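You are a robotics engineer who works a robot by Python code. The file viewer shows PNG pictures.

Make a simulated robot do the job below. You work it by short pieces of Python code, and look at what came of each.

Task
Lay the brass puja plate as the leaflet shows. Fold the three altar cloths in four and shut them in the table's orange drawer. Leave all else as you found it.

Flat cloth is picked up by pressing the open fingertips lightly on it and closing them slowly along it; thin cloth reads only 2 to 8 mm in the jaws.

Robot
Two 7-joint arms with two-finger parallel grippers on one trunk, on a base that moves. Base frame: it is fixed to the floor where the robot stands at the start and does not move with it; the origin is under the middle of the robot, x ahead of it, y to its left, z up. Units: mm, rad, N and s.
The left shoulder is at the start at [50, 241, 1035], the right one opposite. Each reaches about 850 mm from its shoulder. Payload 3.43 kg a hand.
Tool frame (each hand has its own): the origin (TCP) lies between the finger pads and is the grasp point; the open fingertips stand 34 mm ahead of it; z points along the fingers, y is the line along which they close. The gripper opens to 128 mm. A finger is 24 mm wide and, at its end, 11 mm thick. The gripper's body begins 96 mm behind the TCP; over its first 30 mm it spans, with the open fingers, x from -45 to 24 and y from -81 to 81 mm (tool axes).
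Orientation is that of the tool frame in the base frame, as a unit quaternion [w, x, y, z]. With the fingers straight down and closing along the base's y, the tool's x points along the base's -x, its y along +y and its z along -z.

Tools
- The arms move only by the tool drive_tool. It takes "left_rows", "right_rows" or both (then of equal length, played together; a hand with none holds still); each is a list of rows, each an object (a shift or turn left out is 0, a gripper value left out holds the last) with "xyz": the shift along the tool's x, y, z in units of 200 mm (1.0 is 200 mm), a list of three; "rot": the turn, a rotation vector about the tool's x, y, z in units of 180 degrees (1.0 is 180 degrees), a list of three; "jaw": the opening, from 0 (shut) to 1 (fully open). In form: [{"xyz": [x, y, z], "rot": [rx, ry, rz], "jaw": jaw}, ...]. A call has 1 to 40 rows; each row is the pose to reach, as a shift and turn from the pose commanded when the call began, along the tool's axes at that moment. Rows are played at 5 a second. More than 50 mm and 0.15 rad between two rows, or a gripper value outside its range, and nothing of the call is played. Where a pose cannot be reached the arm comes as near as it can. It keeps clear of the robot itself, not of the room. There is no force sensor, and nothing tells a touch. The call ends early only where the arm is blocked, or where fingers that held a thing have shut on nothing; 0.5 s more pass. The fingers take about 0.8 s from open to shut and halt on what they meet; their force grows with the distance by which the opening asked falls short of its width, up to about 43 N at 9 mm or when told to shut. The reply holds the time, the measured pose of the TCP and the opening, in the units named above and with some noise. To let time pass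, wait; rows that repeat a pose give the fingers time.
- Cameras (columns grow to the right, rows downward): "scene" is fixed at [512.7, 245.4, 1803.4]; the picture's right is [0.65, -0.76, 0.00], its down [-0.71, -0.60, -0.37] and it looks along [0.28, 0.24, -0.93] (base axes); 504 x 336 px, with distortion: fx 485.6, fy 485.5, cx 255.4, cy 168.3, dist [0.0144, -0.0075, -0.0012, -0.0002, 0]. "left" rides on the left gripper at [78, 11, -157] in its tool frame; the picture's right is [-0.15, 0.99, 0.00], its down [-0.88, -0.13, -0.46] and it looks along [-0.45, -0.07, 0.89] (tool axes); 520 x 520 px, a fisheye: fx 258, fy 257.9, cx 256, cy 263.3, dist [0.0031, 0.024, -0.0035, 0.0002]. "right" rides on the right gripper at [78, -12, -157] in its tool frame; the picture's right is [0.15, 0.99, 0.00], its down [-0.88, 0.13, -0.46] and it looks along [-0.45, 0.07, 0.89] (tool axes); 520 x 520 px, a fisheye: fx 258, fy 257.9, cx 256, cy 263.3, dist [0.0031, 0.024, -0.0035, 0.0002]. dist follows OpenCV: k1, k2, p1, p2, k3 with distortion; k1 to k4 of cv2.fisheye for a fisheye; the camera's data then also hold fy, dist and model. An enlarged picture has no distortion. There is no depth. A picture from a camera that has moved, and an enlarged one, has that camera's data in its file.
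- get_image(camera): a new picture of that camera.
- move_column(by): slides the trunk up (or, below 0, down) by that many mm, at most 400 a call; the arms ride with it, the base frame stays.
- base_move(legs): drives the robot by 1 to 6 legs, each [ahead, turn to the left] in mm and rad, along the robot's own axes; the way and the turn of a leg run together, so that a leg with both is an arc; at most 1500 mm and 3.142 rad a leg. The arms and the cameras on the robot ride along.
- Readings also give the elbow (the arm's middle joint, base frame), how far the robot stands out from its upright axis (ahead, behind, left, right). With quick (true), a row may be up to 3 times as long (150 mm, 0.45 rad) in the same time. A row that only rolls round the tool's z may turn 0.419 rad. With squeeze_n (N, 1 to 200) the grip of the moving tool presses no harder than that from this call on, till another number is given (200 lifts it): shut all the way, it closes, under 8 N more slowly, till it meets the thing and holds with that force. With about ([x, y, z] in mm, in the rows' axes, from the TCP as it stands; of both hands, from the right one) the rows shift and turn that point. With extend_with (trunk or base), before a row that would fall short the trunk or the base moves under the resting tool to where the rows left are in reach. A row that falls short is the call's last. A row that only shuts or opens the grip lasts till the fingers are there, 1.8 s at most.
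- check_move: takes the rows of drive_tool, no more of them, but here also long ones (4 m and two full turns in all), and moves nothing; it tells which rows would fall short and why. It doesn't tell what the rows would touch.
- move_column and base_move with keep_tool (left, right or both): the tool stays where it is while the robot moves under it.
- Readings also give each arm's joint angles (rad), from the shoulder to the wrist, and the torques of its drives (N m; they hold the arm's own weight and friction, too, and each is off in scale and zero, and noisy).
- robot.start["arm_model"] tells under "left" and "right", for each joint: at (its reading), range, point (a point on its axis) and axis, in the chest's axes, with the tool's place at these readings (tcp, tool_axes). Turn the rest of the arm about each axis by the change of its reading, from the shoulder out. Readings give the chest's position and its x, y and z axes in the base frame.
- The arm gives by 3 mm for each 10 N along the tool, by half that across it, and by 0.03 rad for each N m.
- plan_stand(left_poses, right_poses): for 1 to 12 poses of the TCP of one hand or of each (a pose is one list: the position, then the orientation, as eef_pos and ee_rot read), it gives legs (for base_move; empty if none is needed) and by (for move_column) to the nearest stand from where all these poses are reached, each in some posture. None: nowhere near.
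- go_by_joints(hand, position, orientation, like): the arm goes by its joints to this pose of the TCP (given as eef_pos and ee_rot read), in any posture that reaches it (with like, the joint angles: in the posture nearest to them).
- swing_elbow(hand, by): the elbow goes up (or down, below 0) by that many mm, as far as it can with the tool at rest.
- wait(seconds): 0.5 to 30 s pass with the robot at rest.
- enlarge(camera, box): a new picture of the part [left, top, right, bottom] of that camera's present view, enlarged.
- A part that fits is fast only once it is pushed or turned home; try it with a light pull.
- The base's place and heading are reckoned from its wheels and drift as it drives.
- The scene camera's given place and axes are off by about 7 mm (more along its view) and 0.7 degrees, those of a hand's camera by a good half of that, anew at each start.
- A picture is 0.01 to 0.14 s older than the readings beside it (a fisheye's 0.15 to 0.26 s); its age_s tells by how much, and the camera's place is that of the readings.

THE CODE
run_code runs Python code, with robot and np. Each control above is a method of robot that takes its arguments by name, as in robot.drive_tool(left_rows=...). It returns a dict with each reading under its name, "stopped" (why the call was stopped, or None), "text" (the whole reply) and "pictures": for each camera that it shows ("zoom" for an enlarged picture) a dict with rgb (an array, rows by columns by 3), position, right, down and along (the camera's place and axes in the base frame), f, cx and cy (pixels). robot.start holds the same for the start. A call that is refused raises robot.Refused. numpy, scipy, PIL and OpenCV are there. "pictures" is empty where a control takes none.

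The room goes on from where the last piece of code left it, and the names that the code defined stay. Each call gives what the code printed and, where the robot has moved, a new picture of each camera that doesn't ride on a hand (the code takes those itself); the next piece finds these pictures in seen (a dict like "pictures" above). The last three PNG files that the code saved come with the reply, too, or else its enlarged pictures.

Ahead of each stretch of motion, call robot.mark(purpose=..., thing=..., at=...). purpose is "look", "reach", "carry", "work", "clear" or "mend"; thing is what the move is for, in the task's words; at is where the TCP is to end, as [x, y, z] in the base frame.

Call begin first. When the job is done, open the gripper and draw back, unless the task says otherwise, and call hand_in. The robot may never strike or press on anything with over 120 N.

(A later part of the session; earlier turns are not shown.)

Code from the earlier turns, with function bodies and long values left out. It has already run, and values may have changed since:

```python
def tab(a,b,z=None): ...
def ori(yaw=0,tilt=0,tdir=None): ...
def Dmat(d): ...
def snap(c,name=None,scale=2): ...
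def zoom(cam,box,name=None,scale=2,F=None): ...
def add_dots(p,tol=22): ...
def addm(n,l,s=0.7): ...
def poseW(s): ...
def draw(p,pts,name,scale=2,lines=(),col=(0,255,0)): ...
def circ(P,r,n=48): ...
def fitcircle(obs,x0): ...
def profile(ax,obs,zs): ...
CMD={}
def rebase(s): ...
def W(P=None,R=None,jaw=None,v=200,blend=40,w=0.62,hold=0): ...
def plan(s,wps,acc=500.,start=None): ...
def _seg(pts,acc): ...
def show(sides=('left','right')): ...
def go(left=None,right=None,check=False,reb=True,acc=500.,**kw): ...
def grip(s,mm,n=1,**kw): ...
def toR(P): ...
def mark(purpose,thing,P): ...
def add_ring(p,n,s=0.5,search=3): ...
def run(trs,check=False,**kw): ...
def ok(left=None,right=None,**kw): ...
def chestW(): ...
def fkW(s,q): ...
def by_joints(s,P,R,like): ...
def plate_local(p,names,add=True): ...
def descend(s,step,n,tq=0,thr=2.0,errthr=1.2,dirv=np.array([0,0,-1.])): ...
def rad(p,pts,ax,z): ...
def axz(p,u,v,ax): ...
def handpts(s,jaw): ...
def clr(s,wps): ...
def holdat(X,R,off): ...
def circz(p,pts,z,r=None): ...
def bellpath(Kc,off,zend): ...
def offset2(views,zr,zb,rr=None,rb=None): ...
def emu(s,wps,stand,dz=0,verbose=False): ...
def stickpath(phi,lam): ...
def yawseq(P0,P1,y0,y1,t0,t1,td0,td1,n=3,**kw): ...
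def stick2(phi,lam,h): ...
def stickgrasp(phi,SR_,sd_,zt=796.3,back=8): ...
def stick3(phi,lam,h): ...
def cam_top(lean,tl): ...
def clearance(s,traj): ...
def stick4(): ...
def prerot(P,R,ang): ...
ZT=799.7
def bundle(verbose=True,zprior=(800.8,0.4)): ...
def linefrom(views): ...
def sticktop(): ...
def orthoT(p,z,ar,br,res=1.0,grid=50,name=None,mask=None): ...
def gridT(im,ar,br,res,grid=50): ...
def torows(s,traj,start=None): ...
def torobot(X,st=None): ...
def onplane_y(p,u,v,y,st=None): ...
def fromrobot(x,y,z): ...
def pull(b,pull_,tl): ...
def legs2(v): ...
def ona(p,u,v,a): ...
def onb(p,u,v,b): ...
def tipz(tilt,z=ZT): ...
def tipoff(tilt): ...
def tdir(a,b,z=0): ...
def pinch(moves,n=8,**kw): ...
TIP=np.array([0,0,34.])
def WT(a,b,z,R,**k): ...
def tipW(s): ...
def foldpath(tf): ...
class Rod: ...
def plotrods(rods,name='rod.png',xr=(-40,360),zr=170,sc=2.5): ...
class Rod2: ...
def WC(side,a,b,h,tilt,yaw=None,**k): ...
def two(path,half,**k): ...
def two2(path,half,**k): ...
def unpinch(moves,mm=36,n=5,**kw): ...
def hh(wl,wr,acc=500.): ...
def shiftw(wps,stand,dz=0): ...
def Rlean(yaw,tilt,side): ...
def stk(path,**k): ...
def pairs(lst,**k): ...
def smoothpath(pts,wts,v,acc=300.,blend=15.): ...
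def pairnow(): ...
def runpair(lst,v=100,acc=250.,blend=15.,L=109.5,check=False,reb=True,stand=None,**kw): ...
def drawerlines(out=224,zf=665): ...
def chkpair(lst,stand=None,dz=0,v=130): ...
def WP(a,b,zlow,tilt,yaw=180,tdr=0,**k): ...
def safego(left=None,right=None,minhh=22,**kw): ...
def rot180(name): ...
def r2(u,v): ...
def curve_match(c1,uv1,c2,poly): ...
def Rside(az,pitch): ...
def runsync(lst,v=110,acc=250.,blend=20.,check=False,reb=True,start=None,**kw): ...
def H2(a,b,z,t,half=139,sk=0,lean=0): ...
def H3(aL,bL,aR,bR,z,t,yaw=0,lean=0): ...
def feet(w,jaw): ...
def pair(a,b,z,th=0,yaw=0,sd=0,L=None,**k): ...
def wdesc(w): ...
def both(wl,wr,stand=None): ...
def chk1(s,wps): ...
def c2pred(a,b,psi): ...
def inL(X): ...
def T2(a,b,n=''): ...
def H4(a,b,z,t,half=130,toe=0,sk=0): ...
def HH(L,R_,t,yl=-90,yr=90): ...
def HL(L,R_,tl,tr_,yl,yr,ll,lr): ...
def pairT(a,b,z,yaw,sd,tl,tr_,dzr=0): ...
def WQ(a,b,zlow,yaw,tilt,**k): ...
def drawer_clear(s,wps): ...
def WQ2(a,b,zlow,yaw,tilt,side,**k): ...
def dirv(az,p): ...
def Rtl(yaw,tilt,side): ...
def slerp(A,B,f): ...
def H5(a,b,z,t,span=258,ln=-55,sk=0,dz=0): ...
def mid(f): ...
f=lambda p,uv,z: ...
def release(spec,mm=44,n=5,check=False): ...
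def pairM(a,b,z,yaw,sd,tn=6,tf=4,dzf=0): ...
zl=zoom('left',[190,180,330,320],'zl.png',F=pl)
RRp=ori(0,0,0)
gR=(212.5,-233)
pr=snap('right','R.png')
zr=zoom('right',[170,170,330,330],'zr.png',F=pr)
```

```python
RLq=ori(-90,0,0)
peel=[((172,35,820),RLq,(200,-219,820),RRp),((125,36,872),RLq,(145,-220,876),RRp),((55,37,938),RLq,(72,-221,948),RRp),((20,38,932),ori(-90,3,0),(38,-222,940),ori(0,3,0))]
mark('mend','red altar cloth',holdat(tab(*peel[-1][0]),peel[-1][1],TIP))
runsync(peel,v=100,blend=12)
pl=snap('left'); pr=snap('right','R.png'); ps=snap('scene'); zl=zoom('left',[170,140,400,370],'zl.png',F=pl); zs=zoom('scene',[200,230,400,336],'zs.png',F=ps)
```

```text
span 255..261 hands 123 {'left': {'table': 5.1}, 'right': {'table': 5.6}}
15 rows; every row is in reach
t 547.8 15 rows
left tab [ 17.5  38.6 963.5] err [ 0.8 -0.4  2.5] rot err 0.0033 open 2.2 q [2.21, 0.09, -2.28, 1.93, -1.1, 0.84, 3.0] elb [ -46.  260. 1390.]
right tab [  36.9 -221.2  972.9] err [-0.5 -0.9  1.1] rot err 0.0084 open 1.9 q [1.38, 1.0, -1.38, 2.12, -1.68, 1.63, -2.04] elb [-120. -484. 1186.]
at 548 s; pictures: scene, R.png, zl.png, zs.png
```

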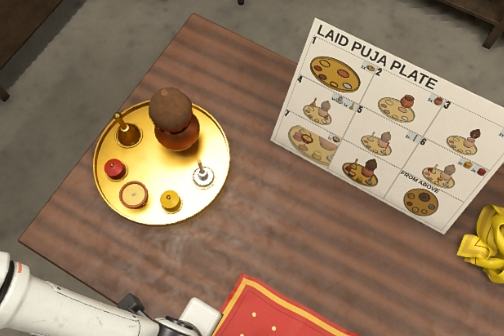

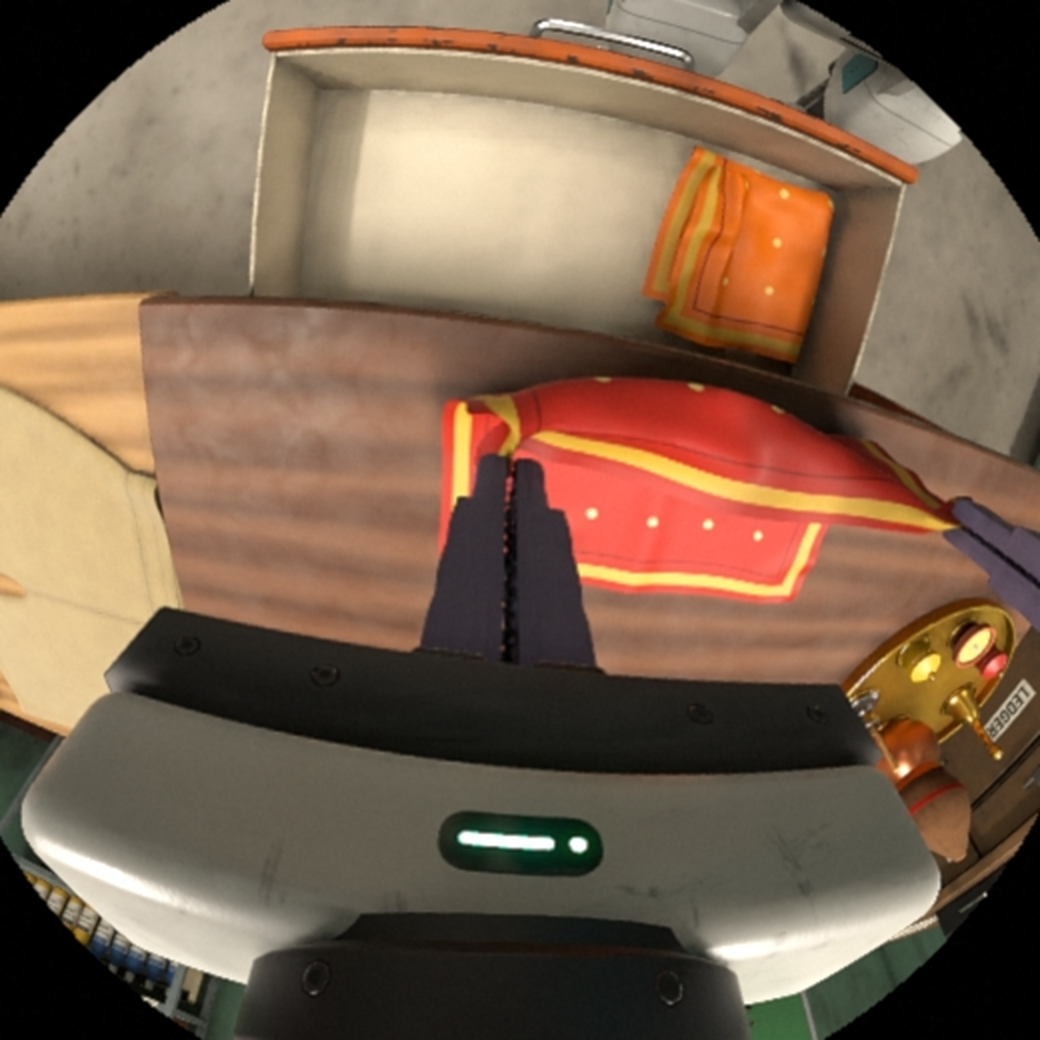

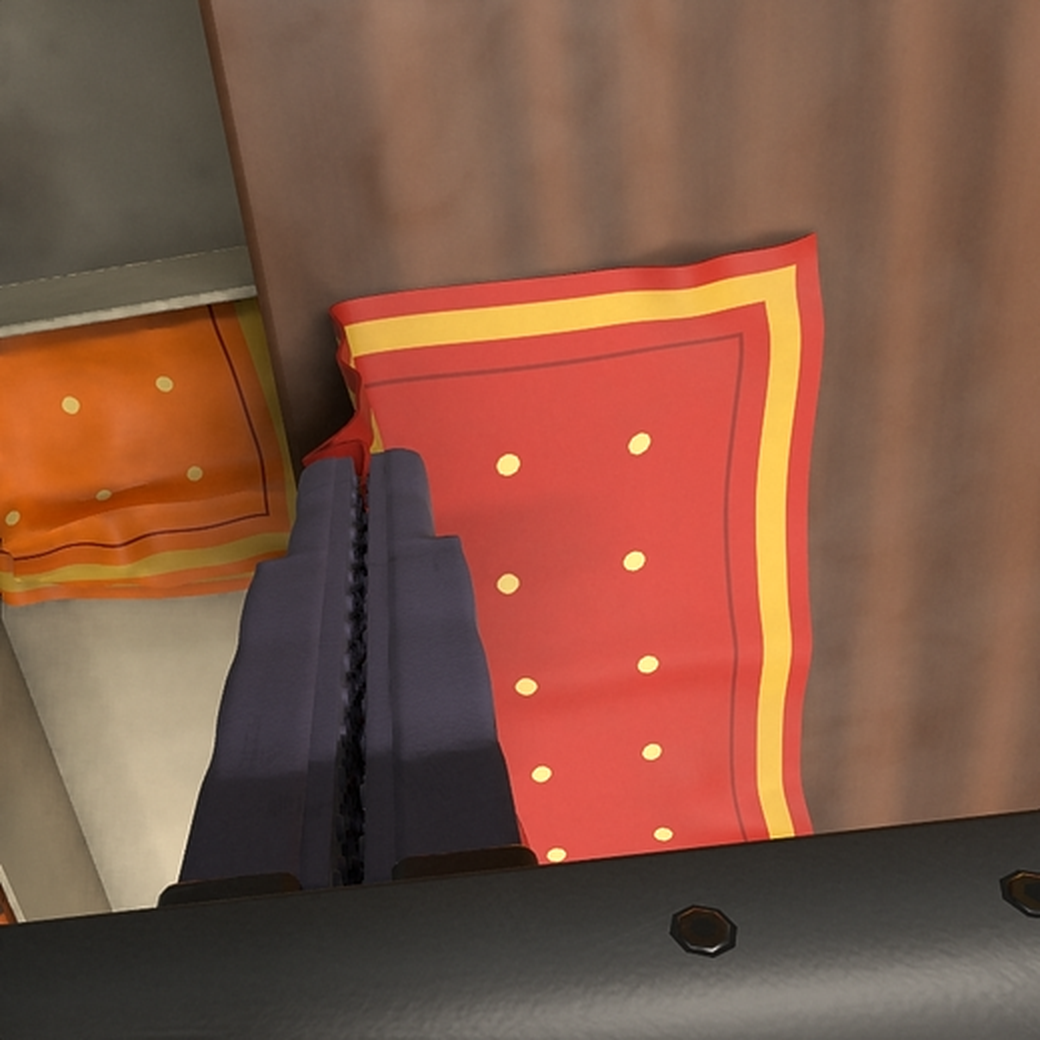

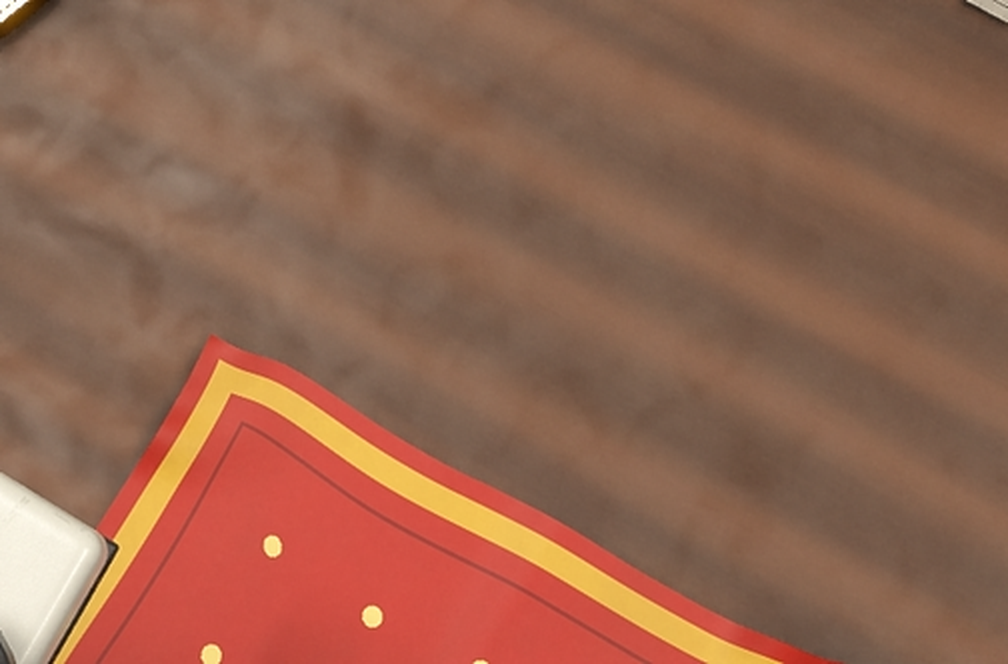

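```python
for uv in [(815,234),(824,330),(808,500),(813,640),(801,770),(812,830)]: print(f(zl,uv,802))
print('side',f(zl,(640,268),802),f(zl,(345,300),803))
for uv in [(211,336),(390,438),(560,520),(720,618),(835,660)]: print('s',f(zs,uv,802))
print('R',f(pr,(443,420),802),f(pr,(440,540),802),f(pr,(585,582),802),f(pr,(795,601),802))
print('dots',[f(zl,uv,802).tolist() for uv in [(640,443),(508,465),(648,664),(526,686),(663,834),(557,855)]])
```

```text
[173.1  51.3 802. ]
[178.   19.1 802. ]
[175.8 -43.8 802. ]
[ 181.1 -105.9  802. ]
[ 179.6 -171.7  802. ]
[ 186.2 -207.2  802. ]
side [116.3  49.8 802. ] [ 20.2  55.5 803. ]
s [172.5  55.8 802. ]
s [174.2 -26.6 802. ]
s [180.7 -99.9 802. ]
s [ 179.8 -170.8  802. ]
s [ 188.5 -216.1  802. ]
R [  61.4 -263.5  802. ] [ 154.3 -257.6  802. ] [ 175.6 -142.7  802. ] [172.3  53.7 802. ]
dots [[114.7, -10.7, 802.0], [67.6, -10.9, 802.0], [115.3, -104.9, 802.0], [66.3, -106.2, 802.0], [119.9, -196.0, 802.0], [72.6, -198.8, 802.0]]
at 548 s; pictures: none, as the robot has not moved
```

```python
lay=[((55,37,914),RLq,(75,-218,917),RRp),((110,36,860),RLq,(130,-216,863),RRp),((148,36,820),ori(-90,-3,0),(170,-215,822),RRp),((160,36,806),ori(-90,-3,0),(183,-215,806),RRp)]
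mark('work','red altar cloth',holdat(tab(*lay[-1][0]),lay[-1][1],TIP))
runsync(lay,v=90,blend=10)
pl=snap('left'); pr=snap('right','R.png'); ps=snap('scene'); zl=zoom('left',[90,150,330,390],'zl.png',F=pl); zs=zoom('scene',[200,230,400,336],'zs.png',F=ps)
```

```text
span 252..260 hands 121 {'left': {'table': 5.7}, 'right': {'table': 6.3}}
14 rows; every row is in reach
t 551.3 14 rows
left tab [160.9  35.8 841.1] err [ 0.8  0.3 -1.1] rot err 0.0107 open 2.2 q [1.64, -0.02, -2.26, 1.06, -1.09, 1.05, 2.47] elb [   7.  227. 1226.]
right tab [ 183.3 -214.4  840.3] err [-0.2 -0.7 -0.3] rot err 0.0006 open 1.9 q [1.23, 0.61, -1.47, 1.29, -1.81, 1.4, -2.44] elb [ -50. -394. 1131.]
at 554 s; pictures: scene, R.png, zl.png, zs.png
```

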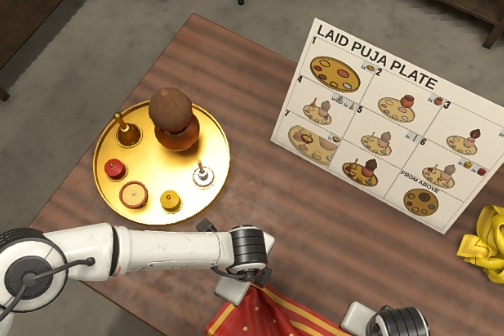

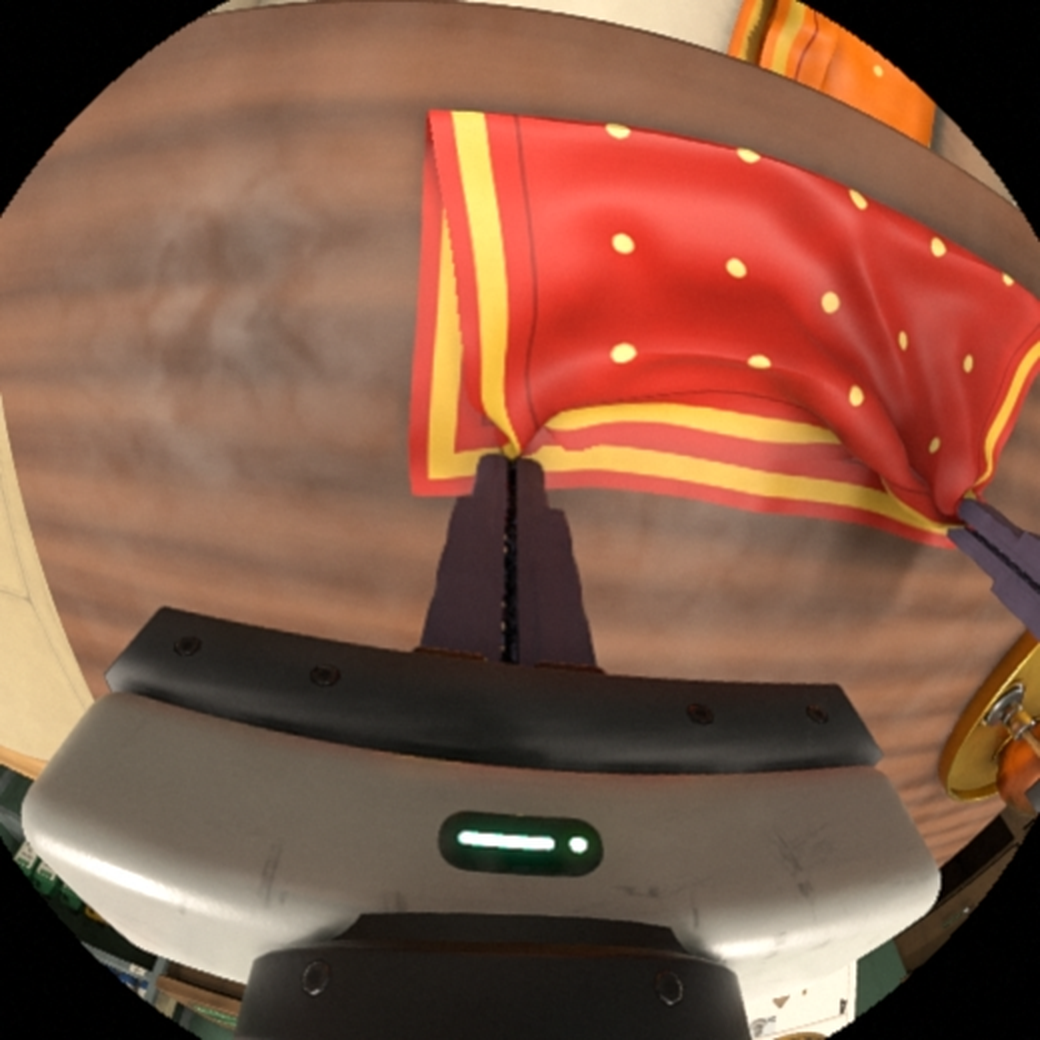

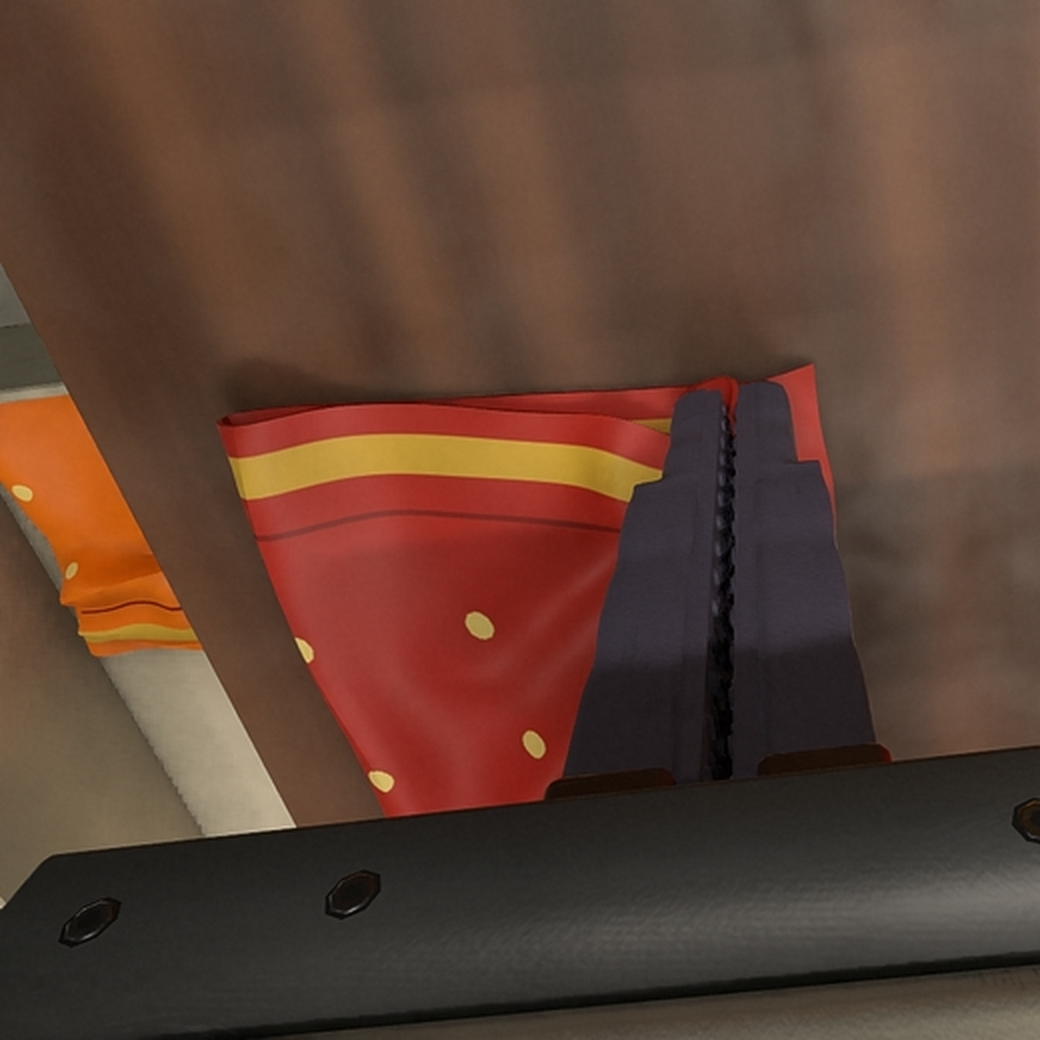

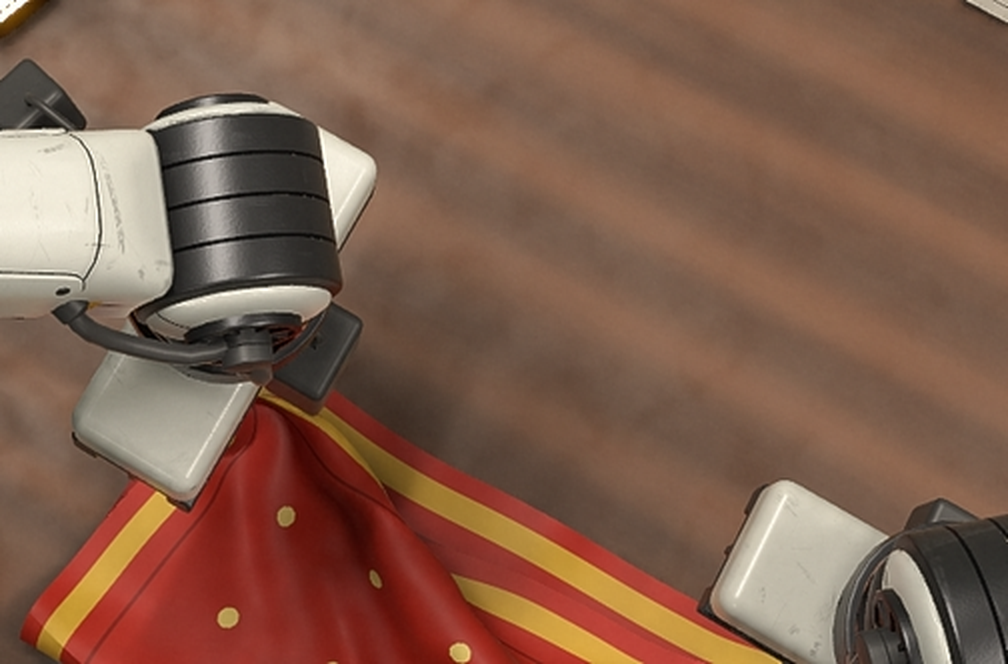

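```python
up=[((150,38,826),RLq,(172,-222,826),RRp),((138,39,842),RLq,(160,-227,842),RRp)]
mark('work','red altar cloth',holdat(tab(*up[-1][0]),up[-1][1],TIP))
runsync(up,v=60,blend=10)
pl=snap('left'); pr=snap('right','R.png'); ps=snap('scene'); zl=zoom('left',[90,150,330,390],'zl.png',F=pl); zs=zoom('scene',[200,230,400,336],'zs.png',F=ps)
```

```text
span 253..267 hands 122 {'left': {'table': 9.7}, 'right': {'table': 9.4}}
6 rows; every row is in reach
t 555.5 6 rows
left tab [139.4  39.4 875.6] err [-1.3 -0.7  0.4] rot err 0.0085 open 2.2 q [1.77, 0.04, -2.27, 1.3, -1.12, 1.0, 2.6] elb [   4.  247. 1267.]
right tab [ 159.5 -227.8  876.2] err [ 0.4  0.9 -0.2] rot err 0.0031 open 1.9 q [1.27, 0.72, -1.45, 1.48, -1.79, 1.47, -2.38] elb [ -66. -422. 1147.]
at 556 s; pictures: scene, R.png, zl.png, zs.png
```

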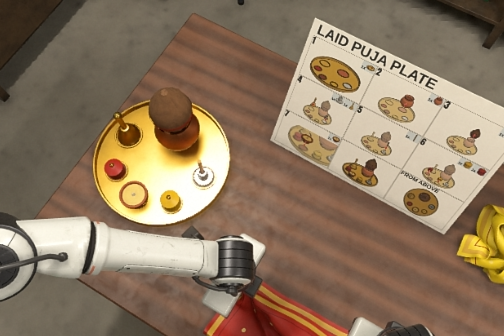

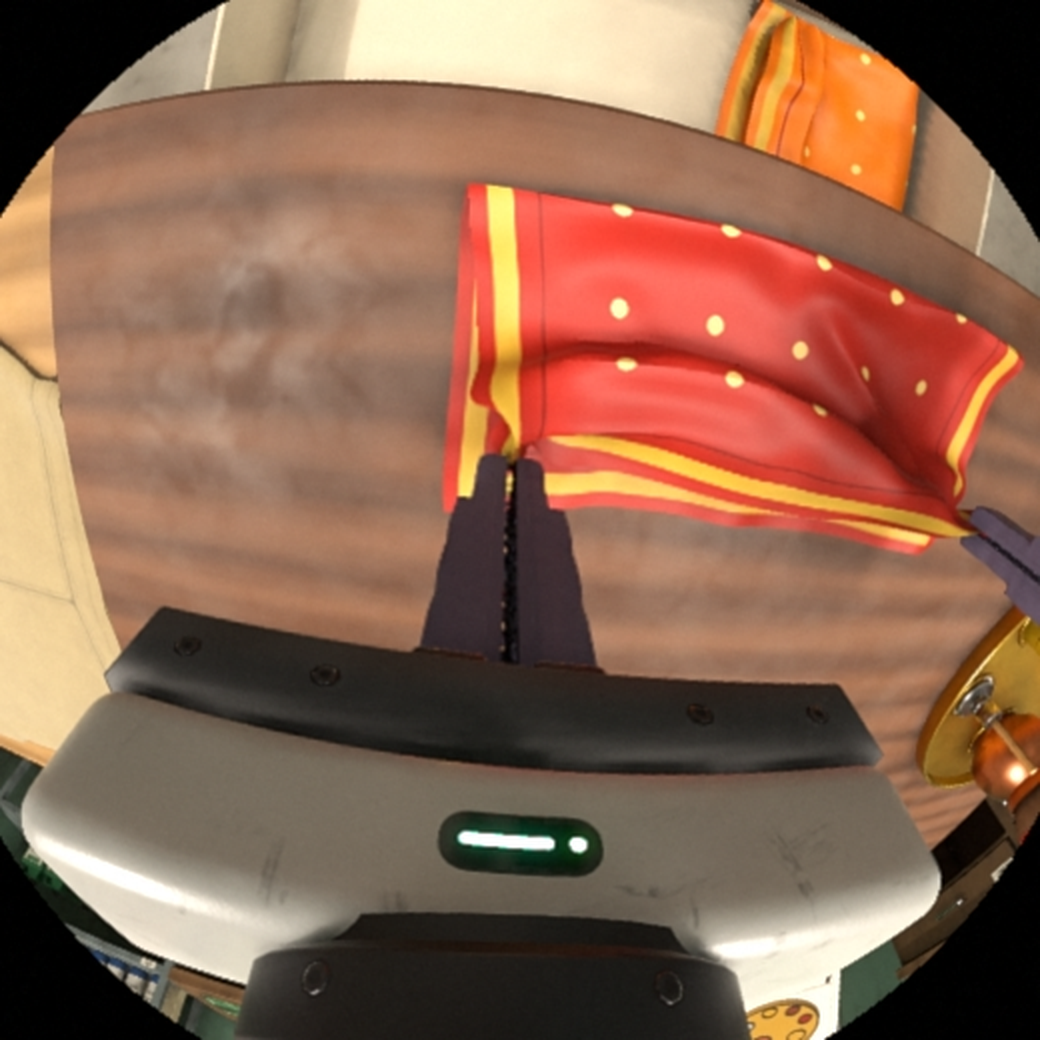

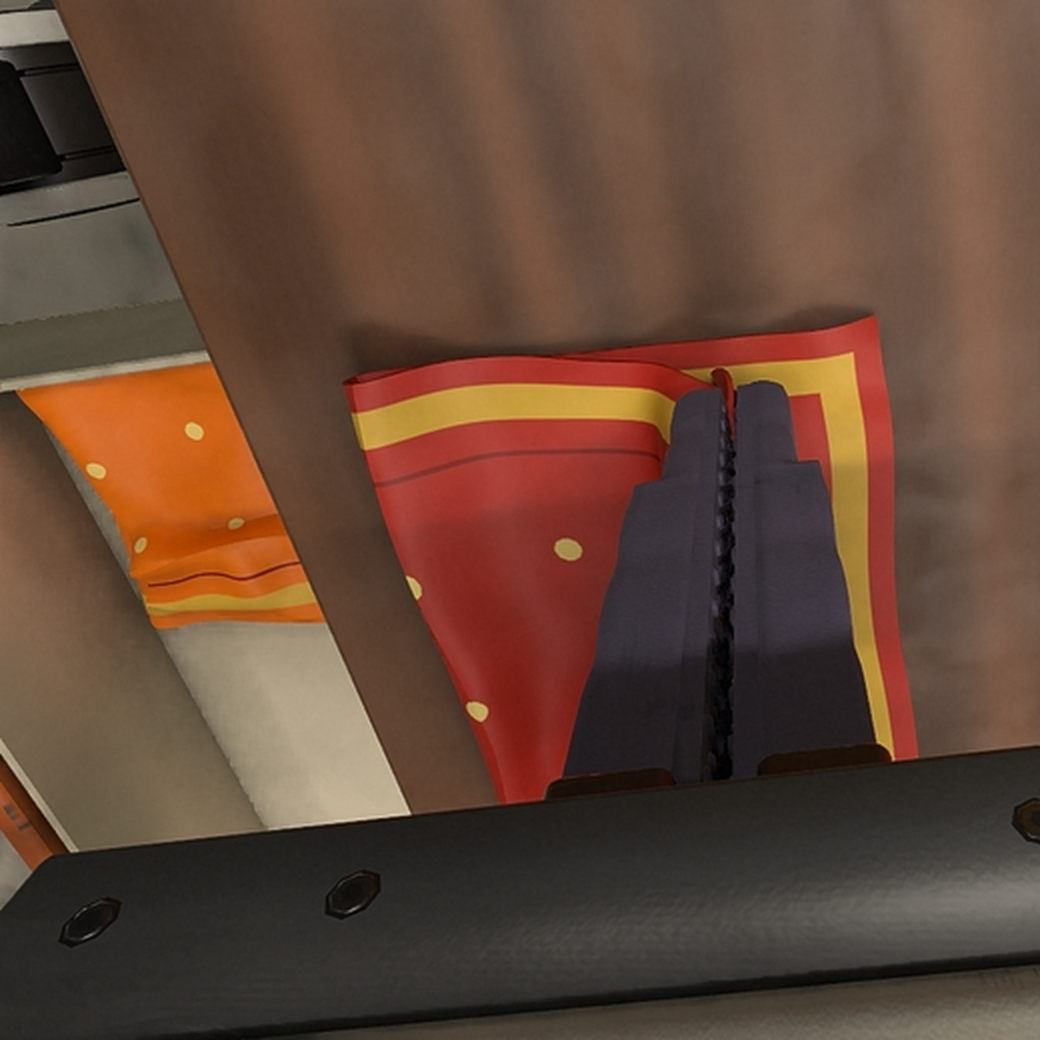

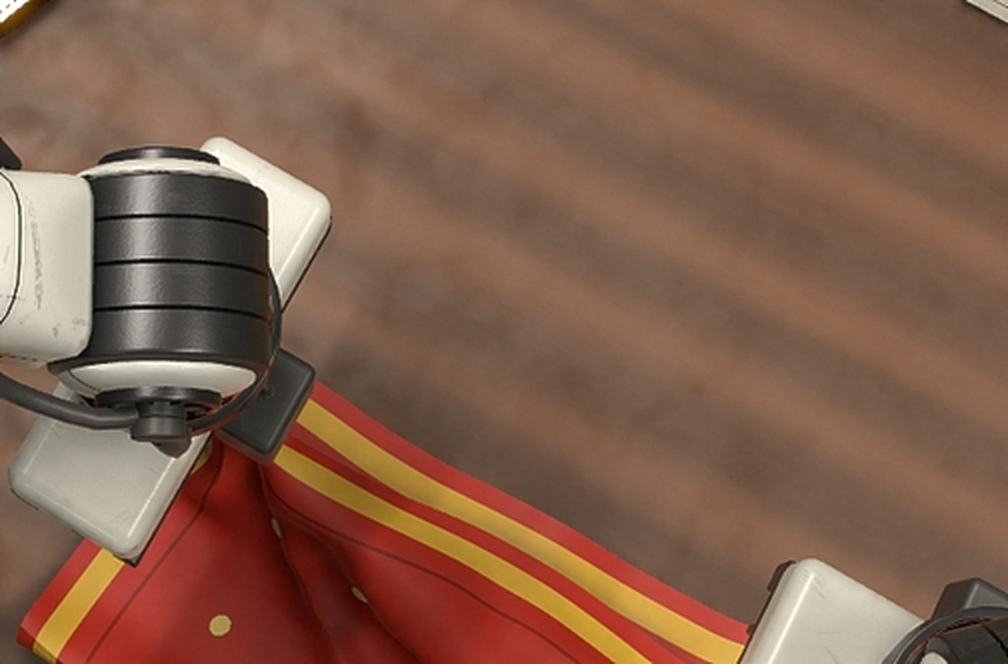

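```python
dn=[((154,39,824),RLq,(177,-227,823),RRp),((166,39,808),ori(-90,-3,0),(188,-227,807),RRp)]
mark('work','red altar cloth',holdat(tab(*dn[-1][0]),dn[-1][1],TIP))
runsync(dn,v=60,blend=10)
pl=snap('left'); pr=snap('right','R.png'); ps=snap('scene'); zl=zoom('left',[90,150,330,390],'zl.png',F=pl); zs=zoom('scene',[200,230,400,336],'zs.png',F=ps)
```

```text
span 267..268 hands 137 {'left': {'table': 7.7}, 'right': {'table': 7.3}}
6 rows; every row is in reach
t 557.6 6 rows
left tab [167.2  39.1 841.5] err [0.6 0.  0.5] rot err 0.0055 open 2.2 q [1.63, -0.02, -2.25, 1.03, -1.08, 1.07, 2.44] elb [   7.  229. 1222.]
right tab [ 188.1 -226.7  840.8] err [-0.  -0.3  0.2] rot err 0.0006 open 1.9 q [1.23, 0.62, -1.47, 1.27, -1.81, 1.4, -2.48] elb [ -51. -396. 1132.]
at 559 s; pictures: scene, R.png, zl.png, zs.png
```

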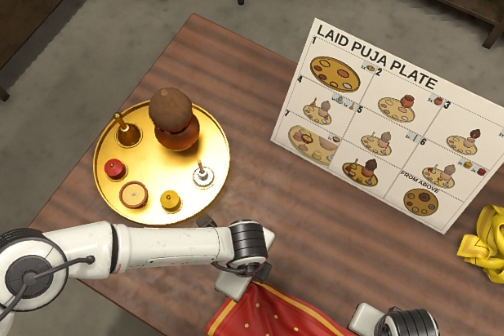

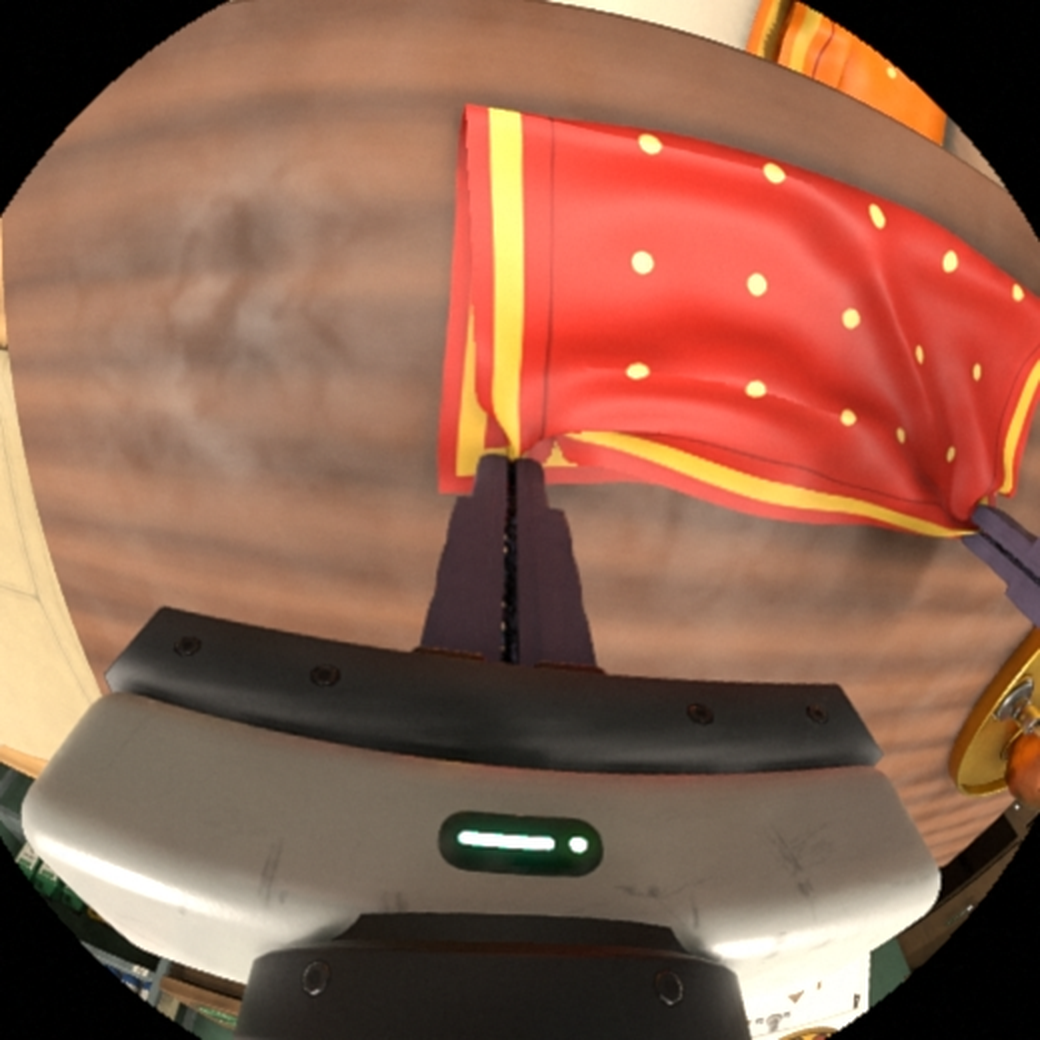

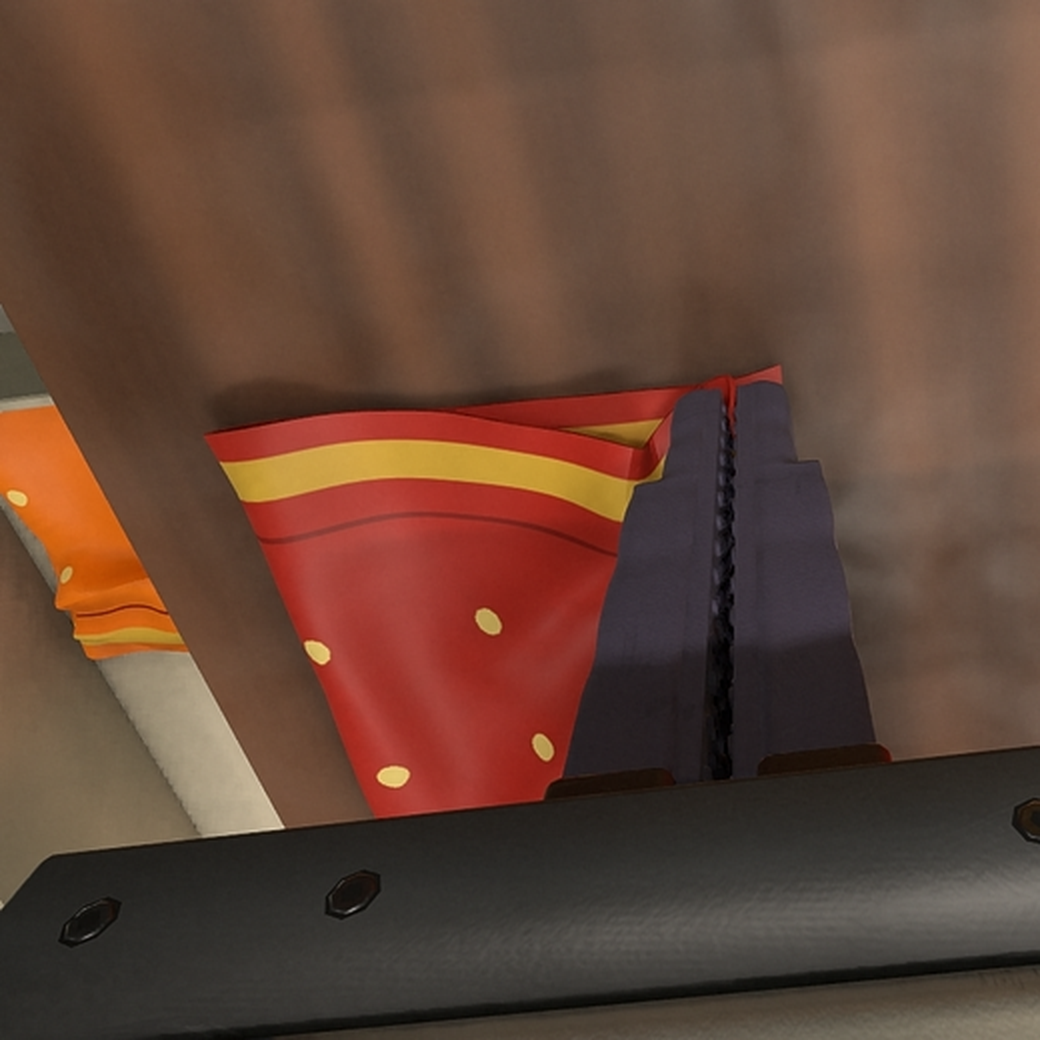

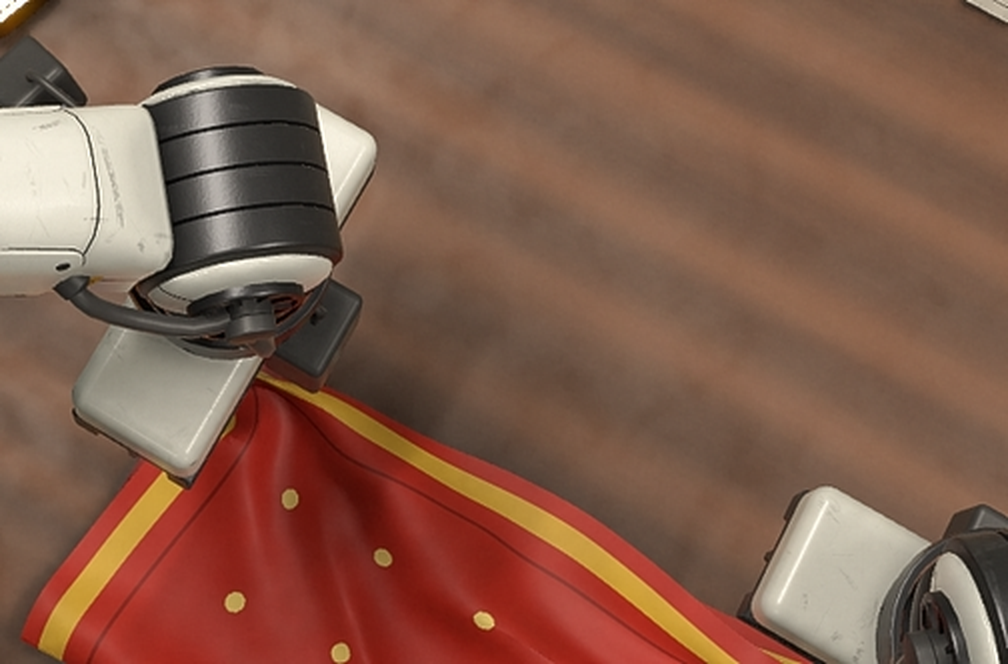

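```python
sp={'left':((15,0,2),ori(-90,-3,0)),'right':((0,-10,1),RRp)}
mark('clear','red altar cloth',CMD['left'][0]+tdir(0,-10,50))
release(sp,mm=36,n=4)
E0=pairM(42,29,ZT+50,0,3)
wl=[WT(181,39,842,ori(-90,-3,0),v=120,blend=15),WT(*E0[0],E0[1],jaw=56,v=120,w=0.72,blend=0)]
wr=[WT(186,-237,842,RRp,v=120,blend=15),WT(50,-150,ZT+56,E0[3],jaw=56,v=130,blend=0)]
mark('reach','red altar cloth',wl[-1]['P'])
safego(left=wl,right=wr)
pl=snap('left','L.png'); pr=snap('right','R.png'); ps=snap('scene')
```

```text
t 565.7 5 rows
left tab [182.2  38.9 844.1] err [ 0.6  0.2 -0.1] rot err 0.0056 open 36.2 q [1.6, -0.04, -2.23, 0.92, -1.06, 1.11, 2.38] elb [   7.  221. 1214.]
right tab [ 188.1 -236.3  841.7] err [ 0.  -0.7  0.3] rot err 0.0021 open 36.0 q [1.23, 0.64, -1.46, 1.27, -1.8, 1.4, -2.5] elb [ -54. -402. 1133.]
13 rows; every row is in reach
t 568.7 13 rows
left tab [149.9  30.4 883.2] err [-0.1  0.4  0.2] rot err 0.0049 open 56.4 q [1.64, 0.1, -2.04, 1.17, -1.22, 1.18, 0.95] elb [   8.  263. 1228.]
right tab [  47.  -148.8  889.9] err [-0.6  0.5 -0.4] rot err 0.0071 open 54.7 q [1.26, 0.72, -1.53, 2.02, -1.96, 1.55, -1.82] elb [ -67. -423. 1144.]
at 569 s; pictures: scene, L.png, R.png
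```

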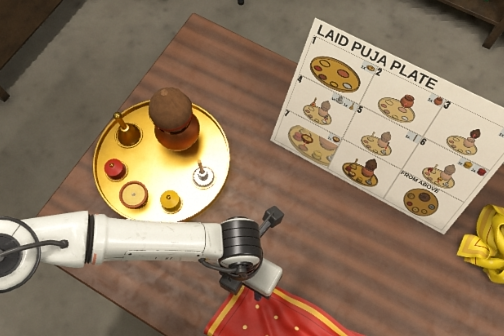

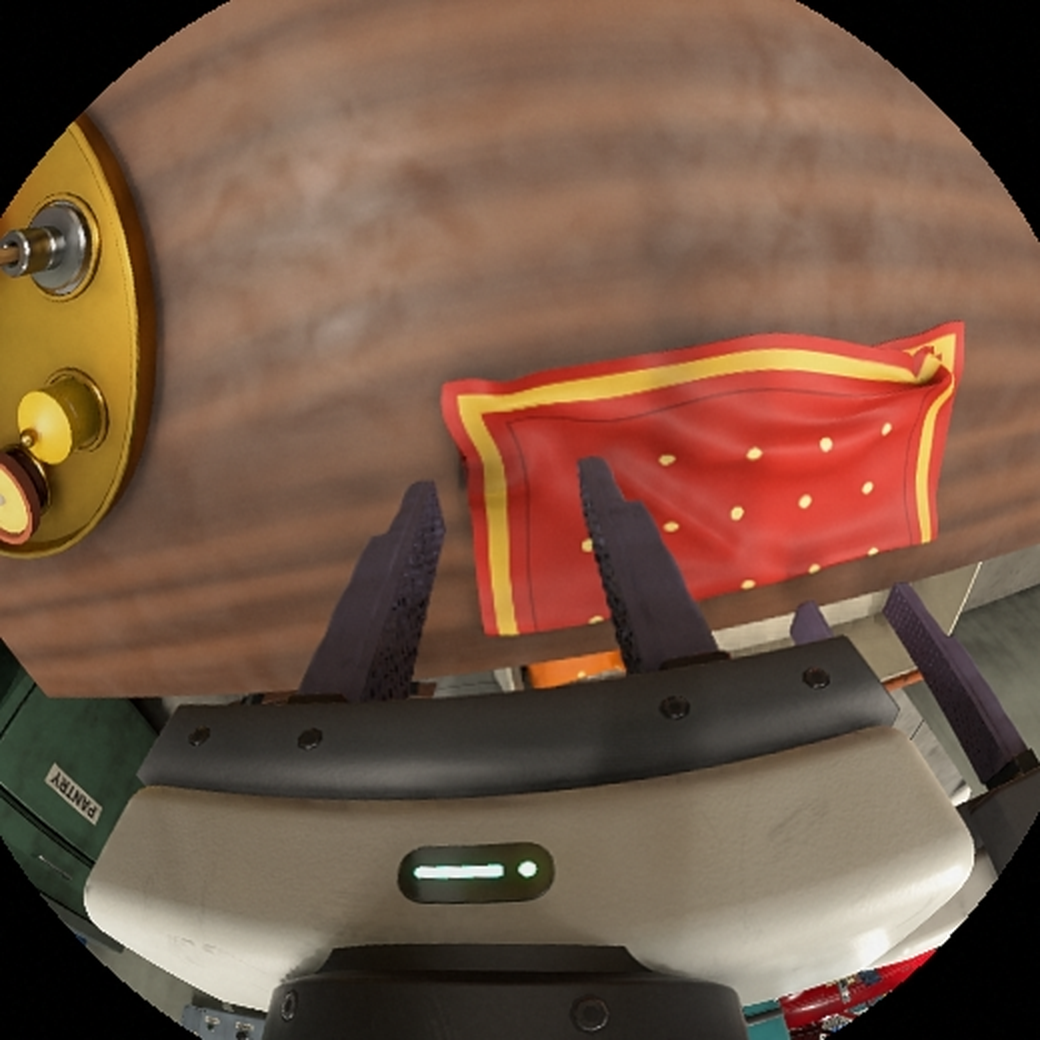

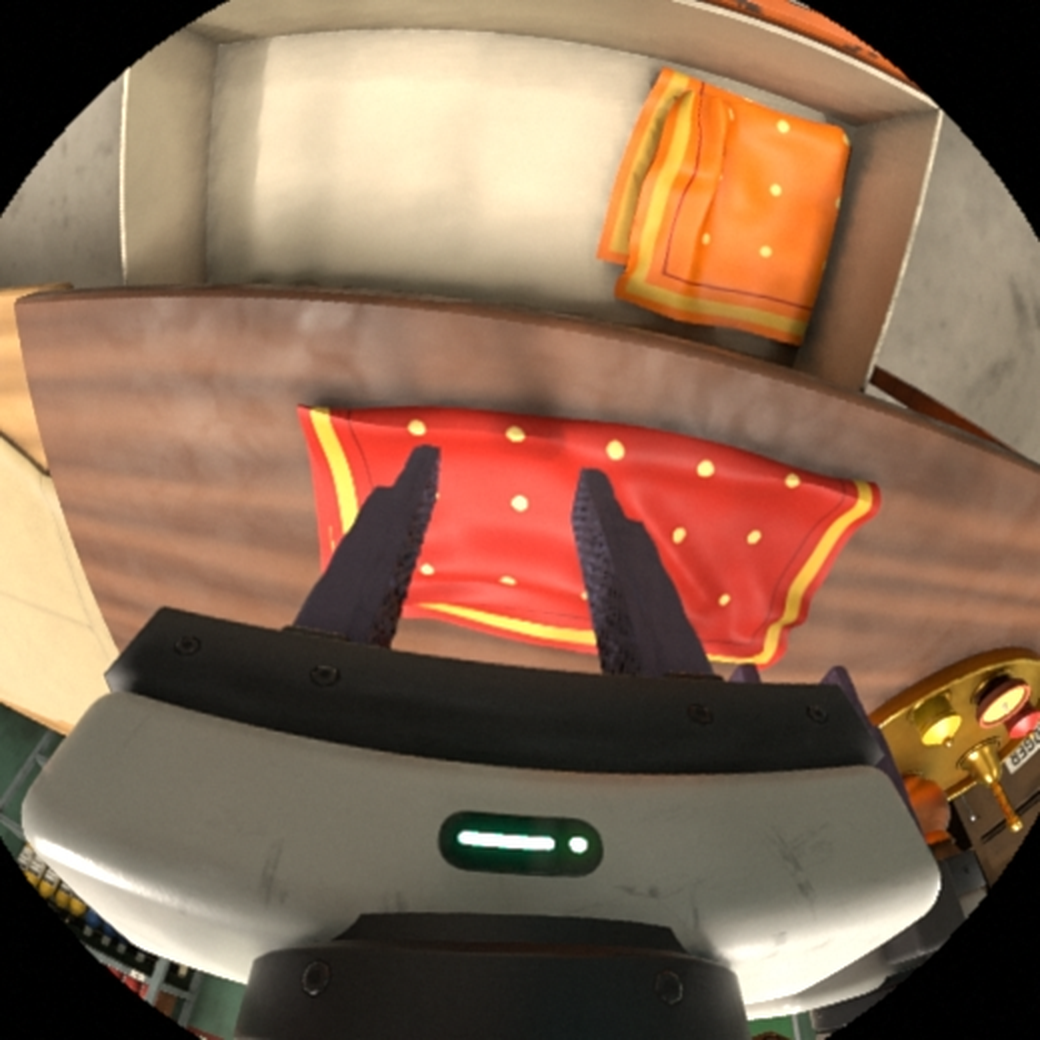

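```python
zl=zoom('left',[195,175,345,325],'zl.png',F=pl); zl2=zoom('left',[410,140,500,230],'zl2.png',F=pl)
orthoT(pl,804,(0,240),(-300,100),0.4,50,'o.png');
```

```text
at 569 s; pictures: zl.png, zl2.png, o.png
```

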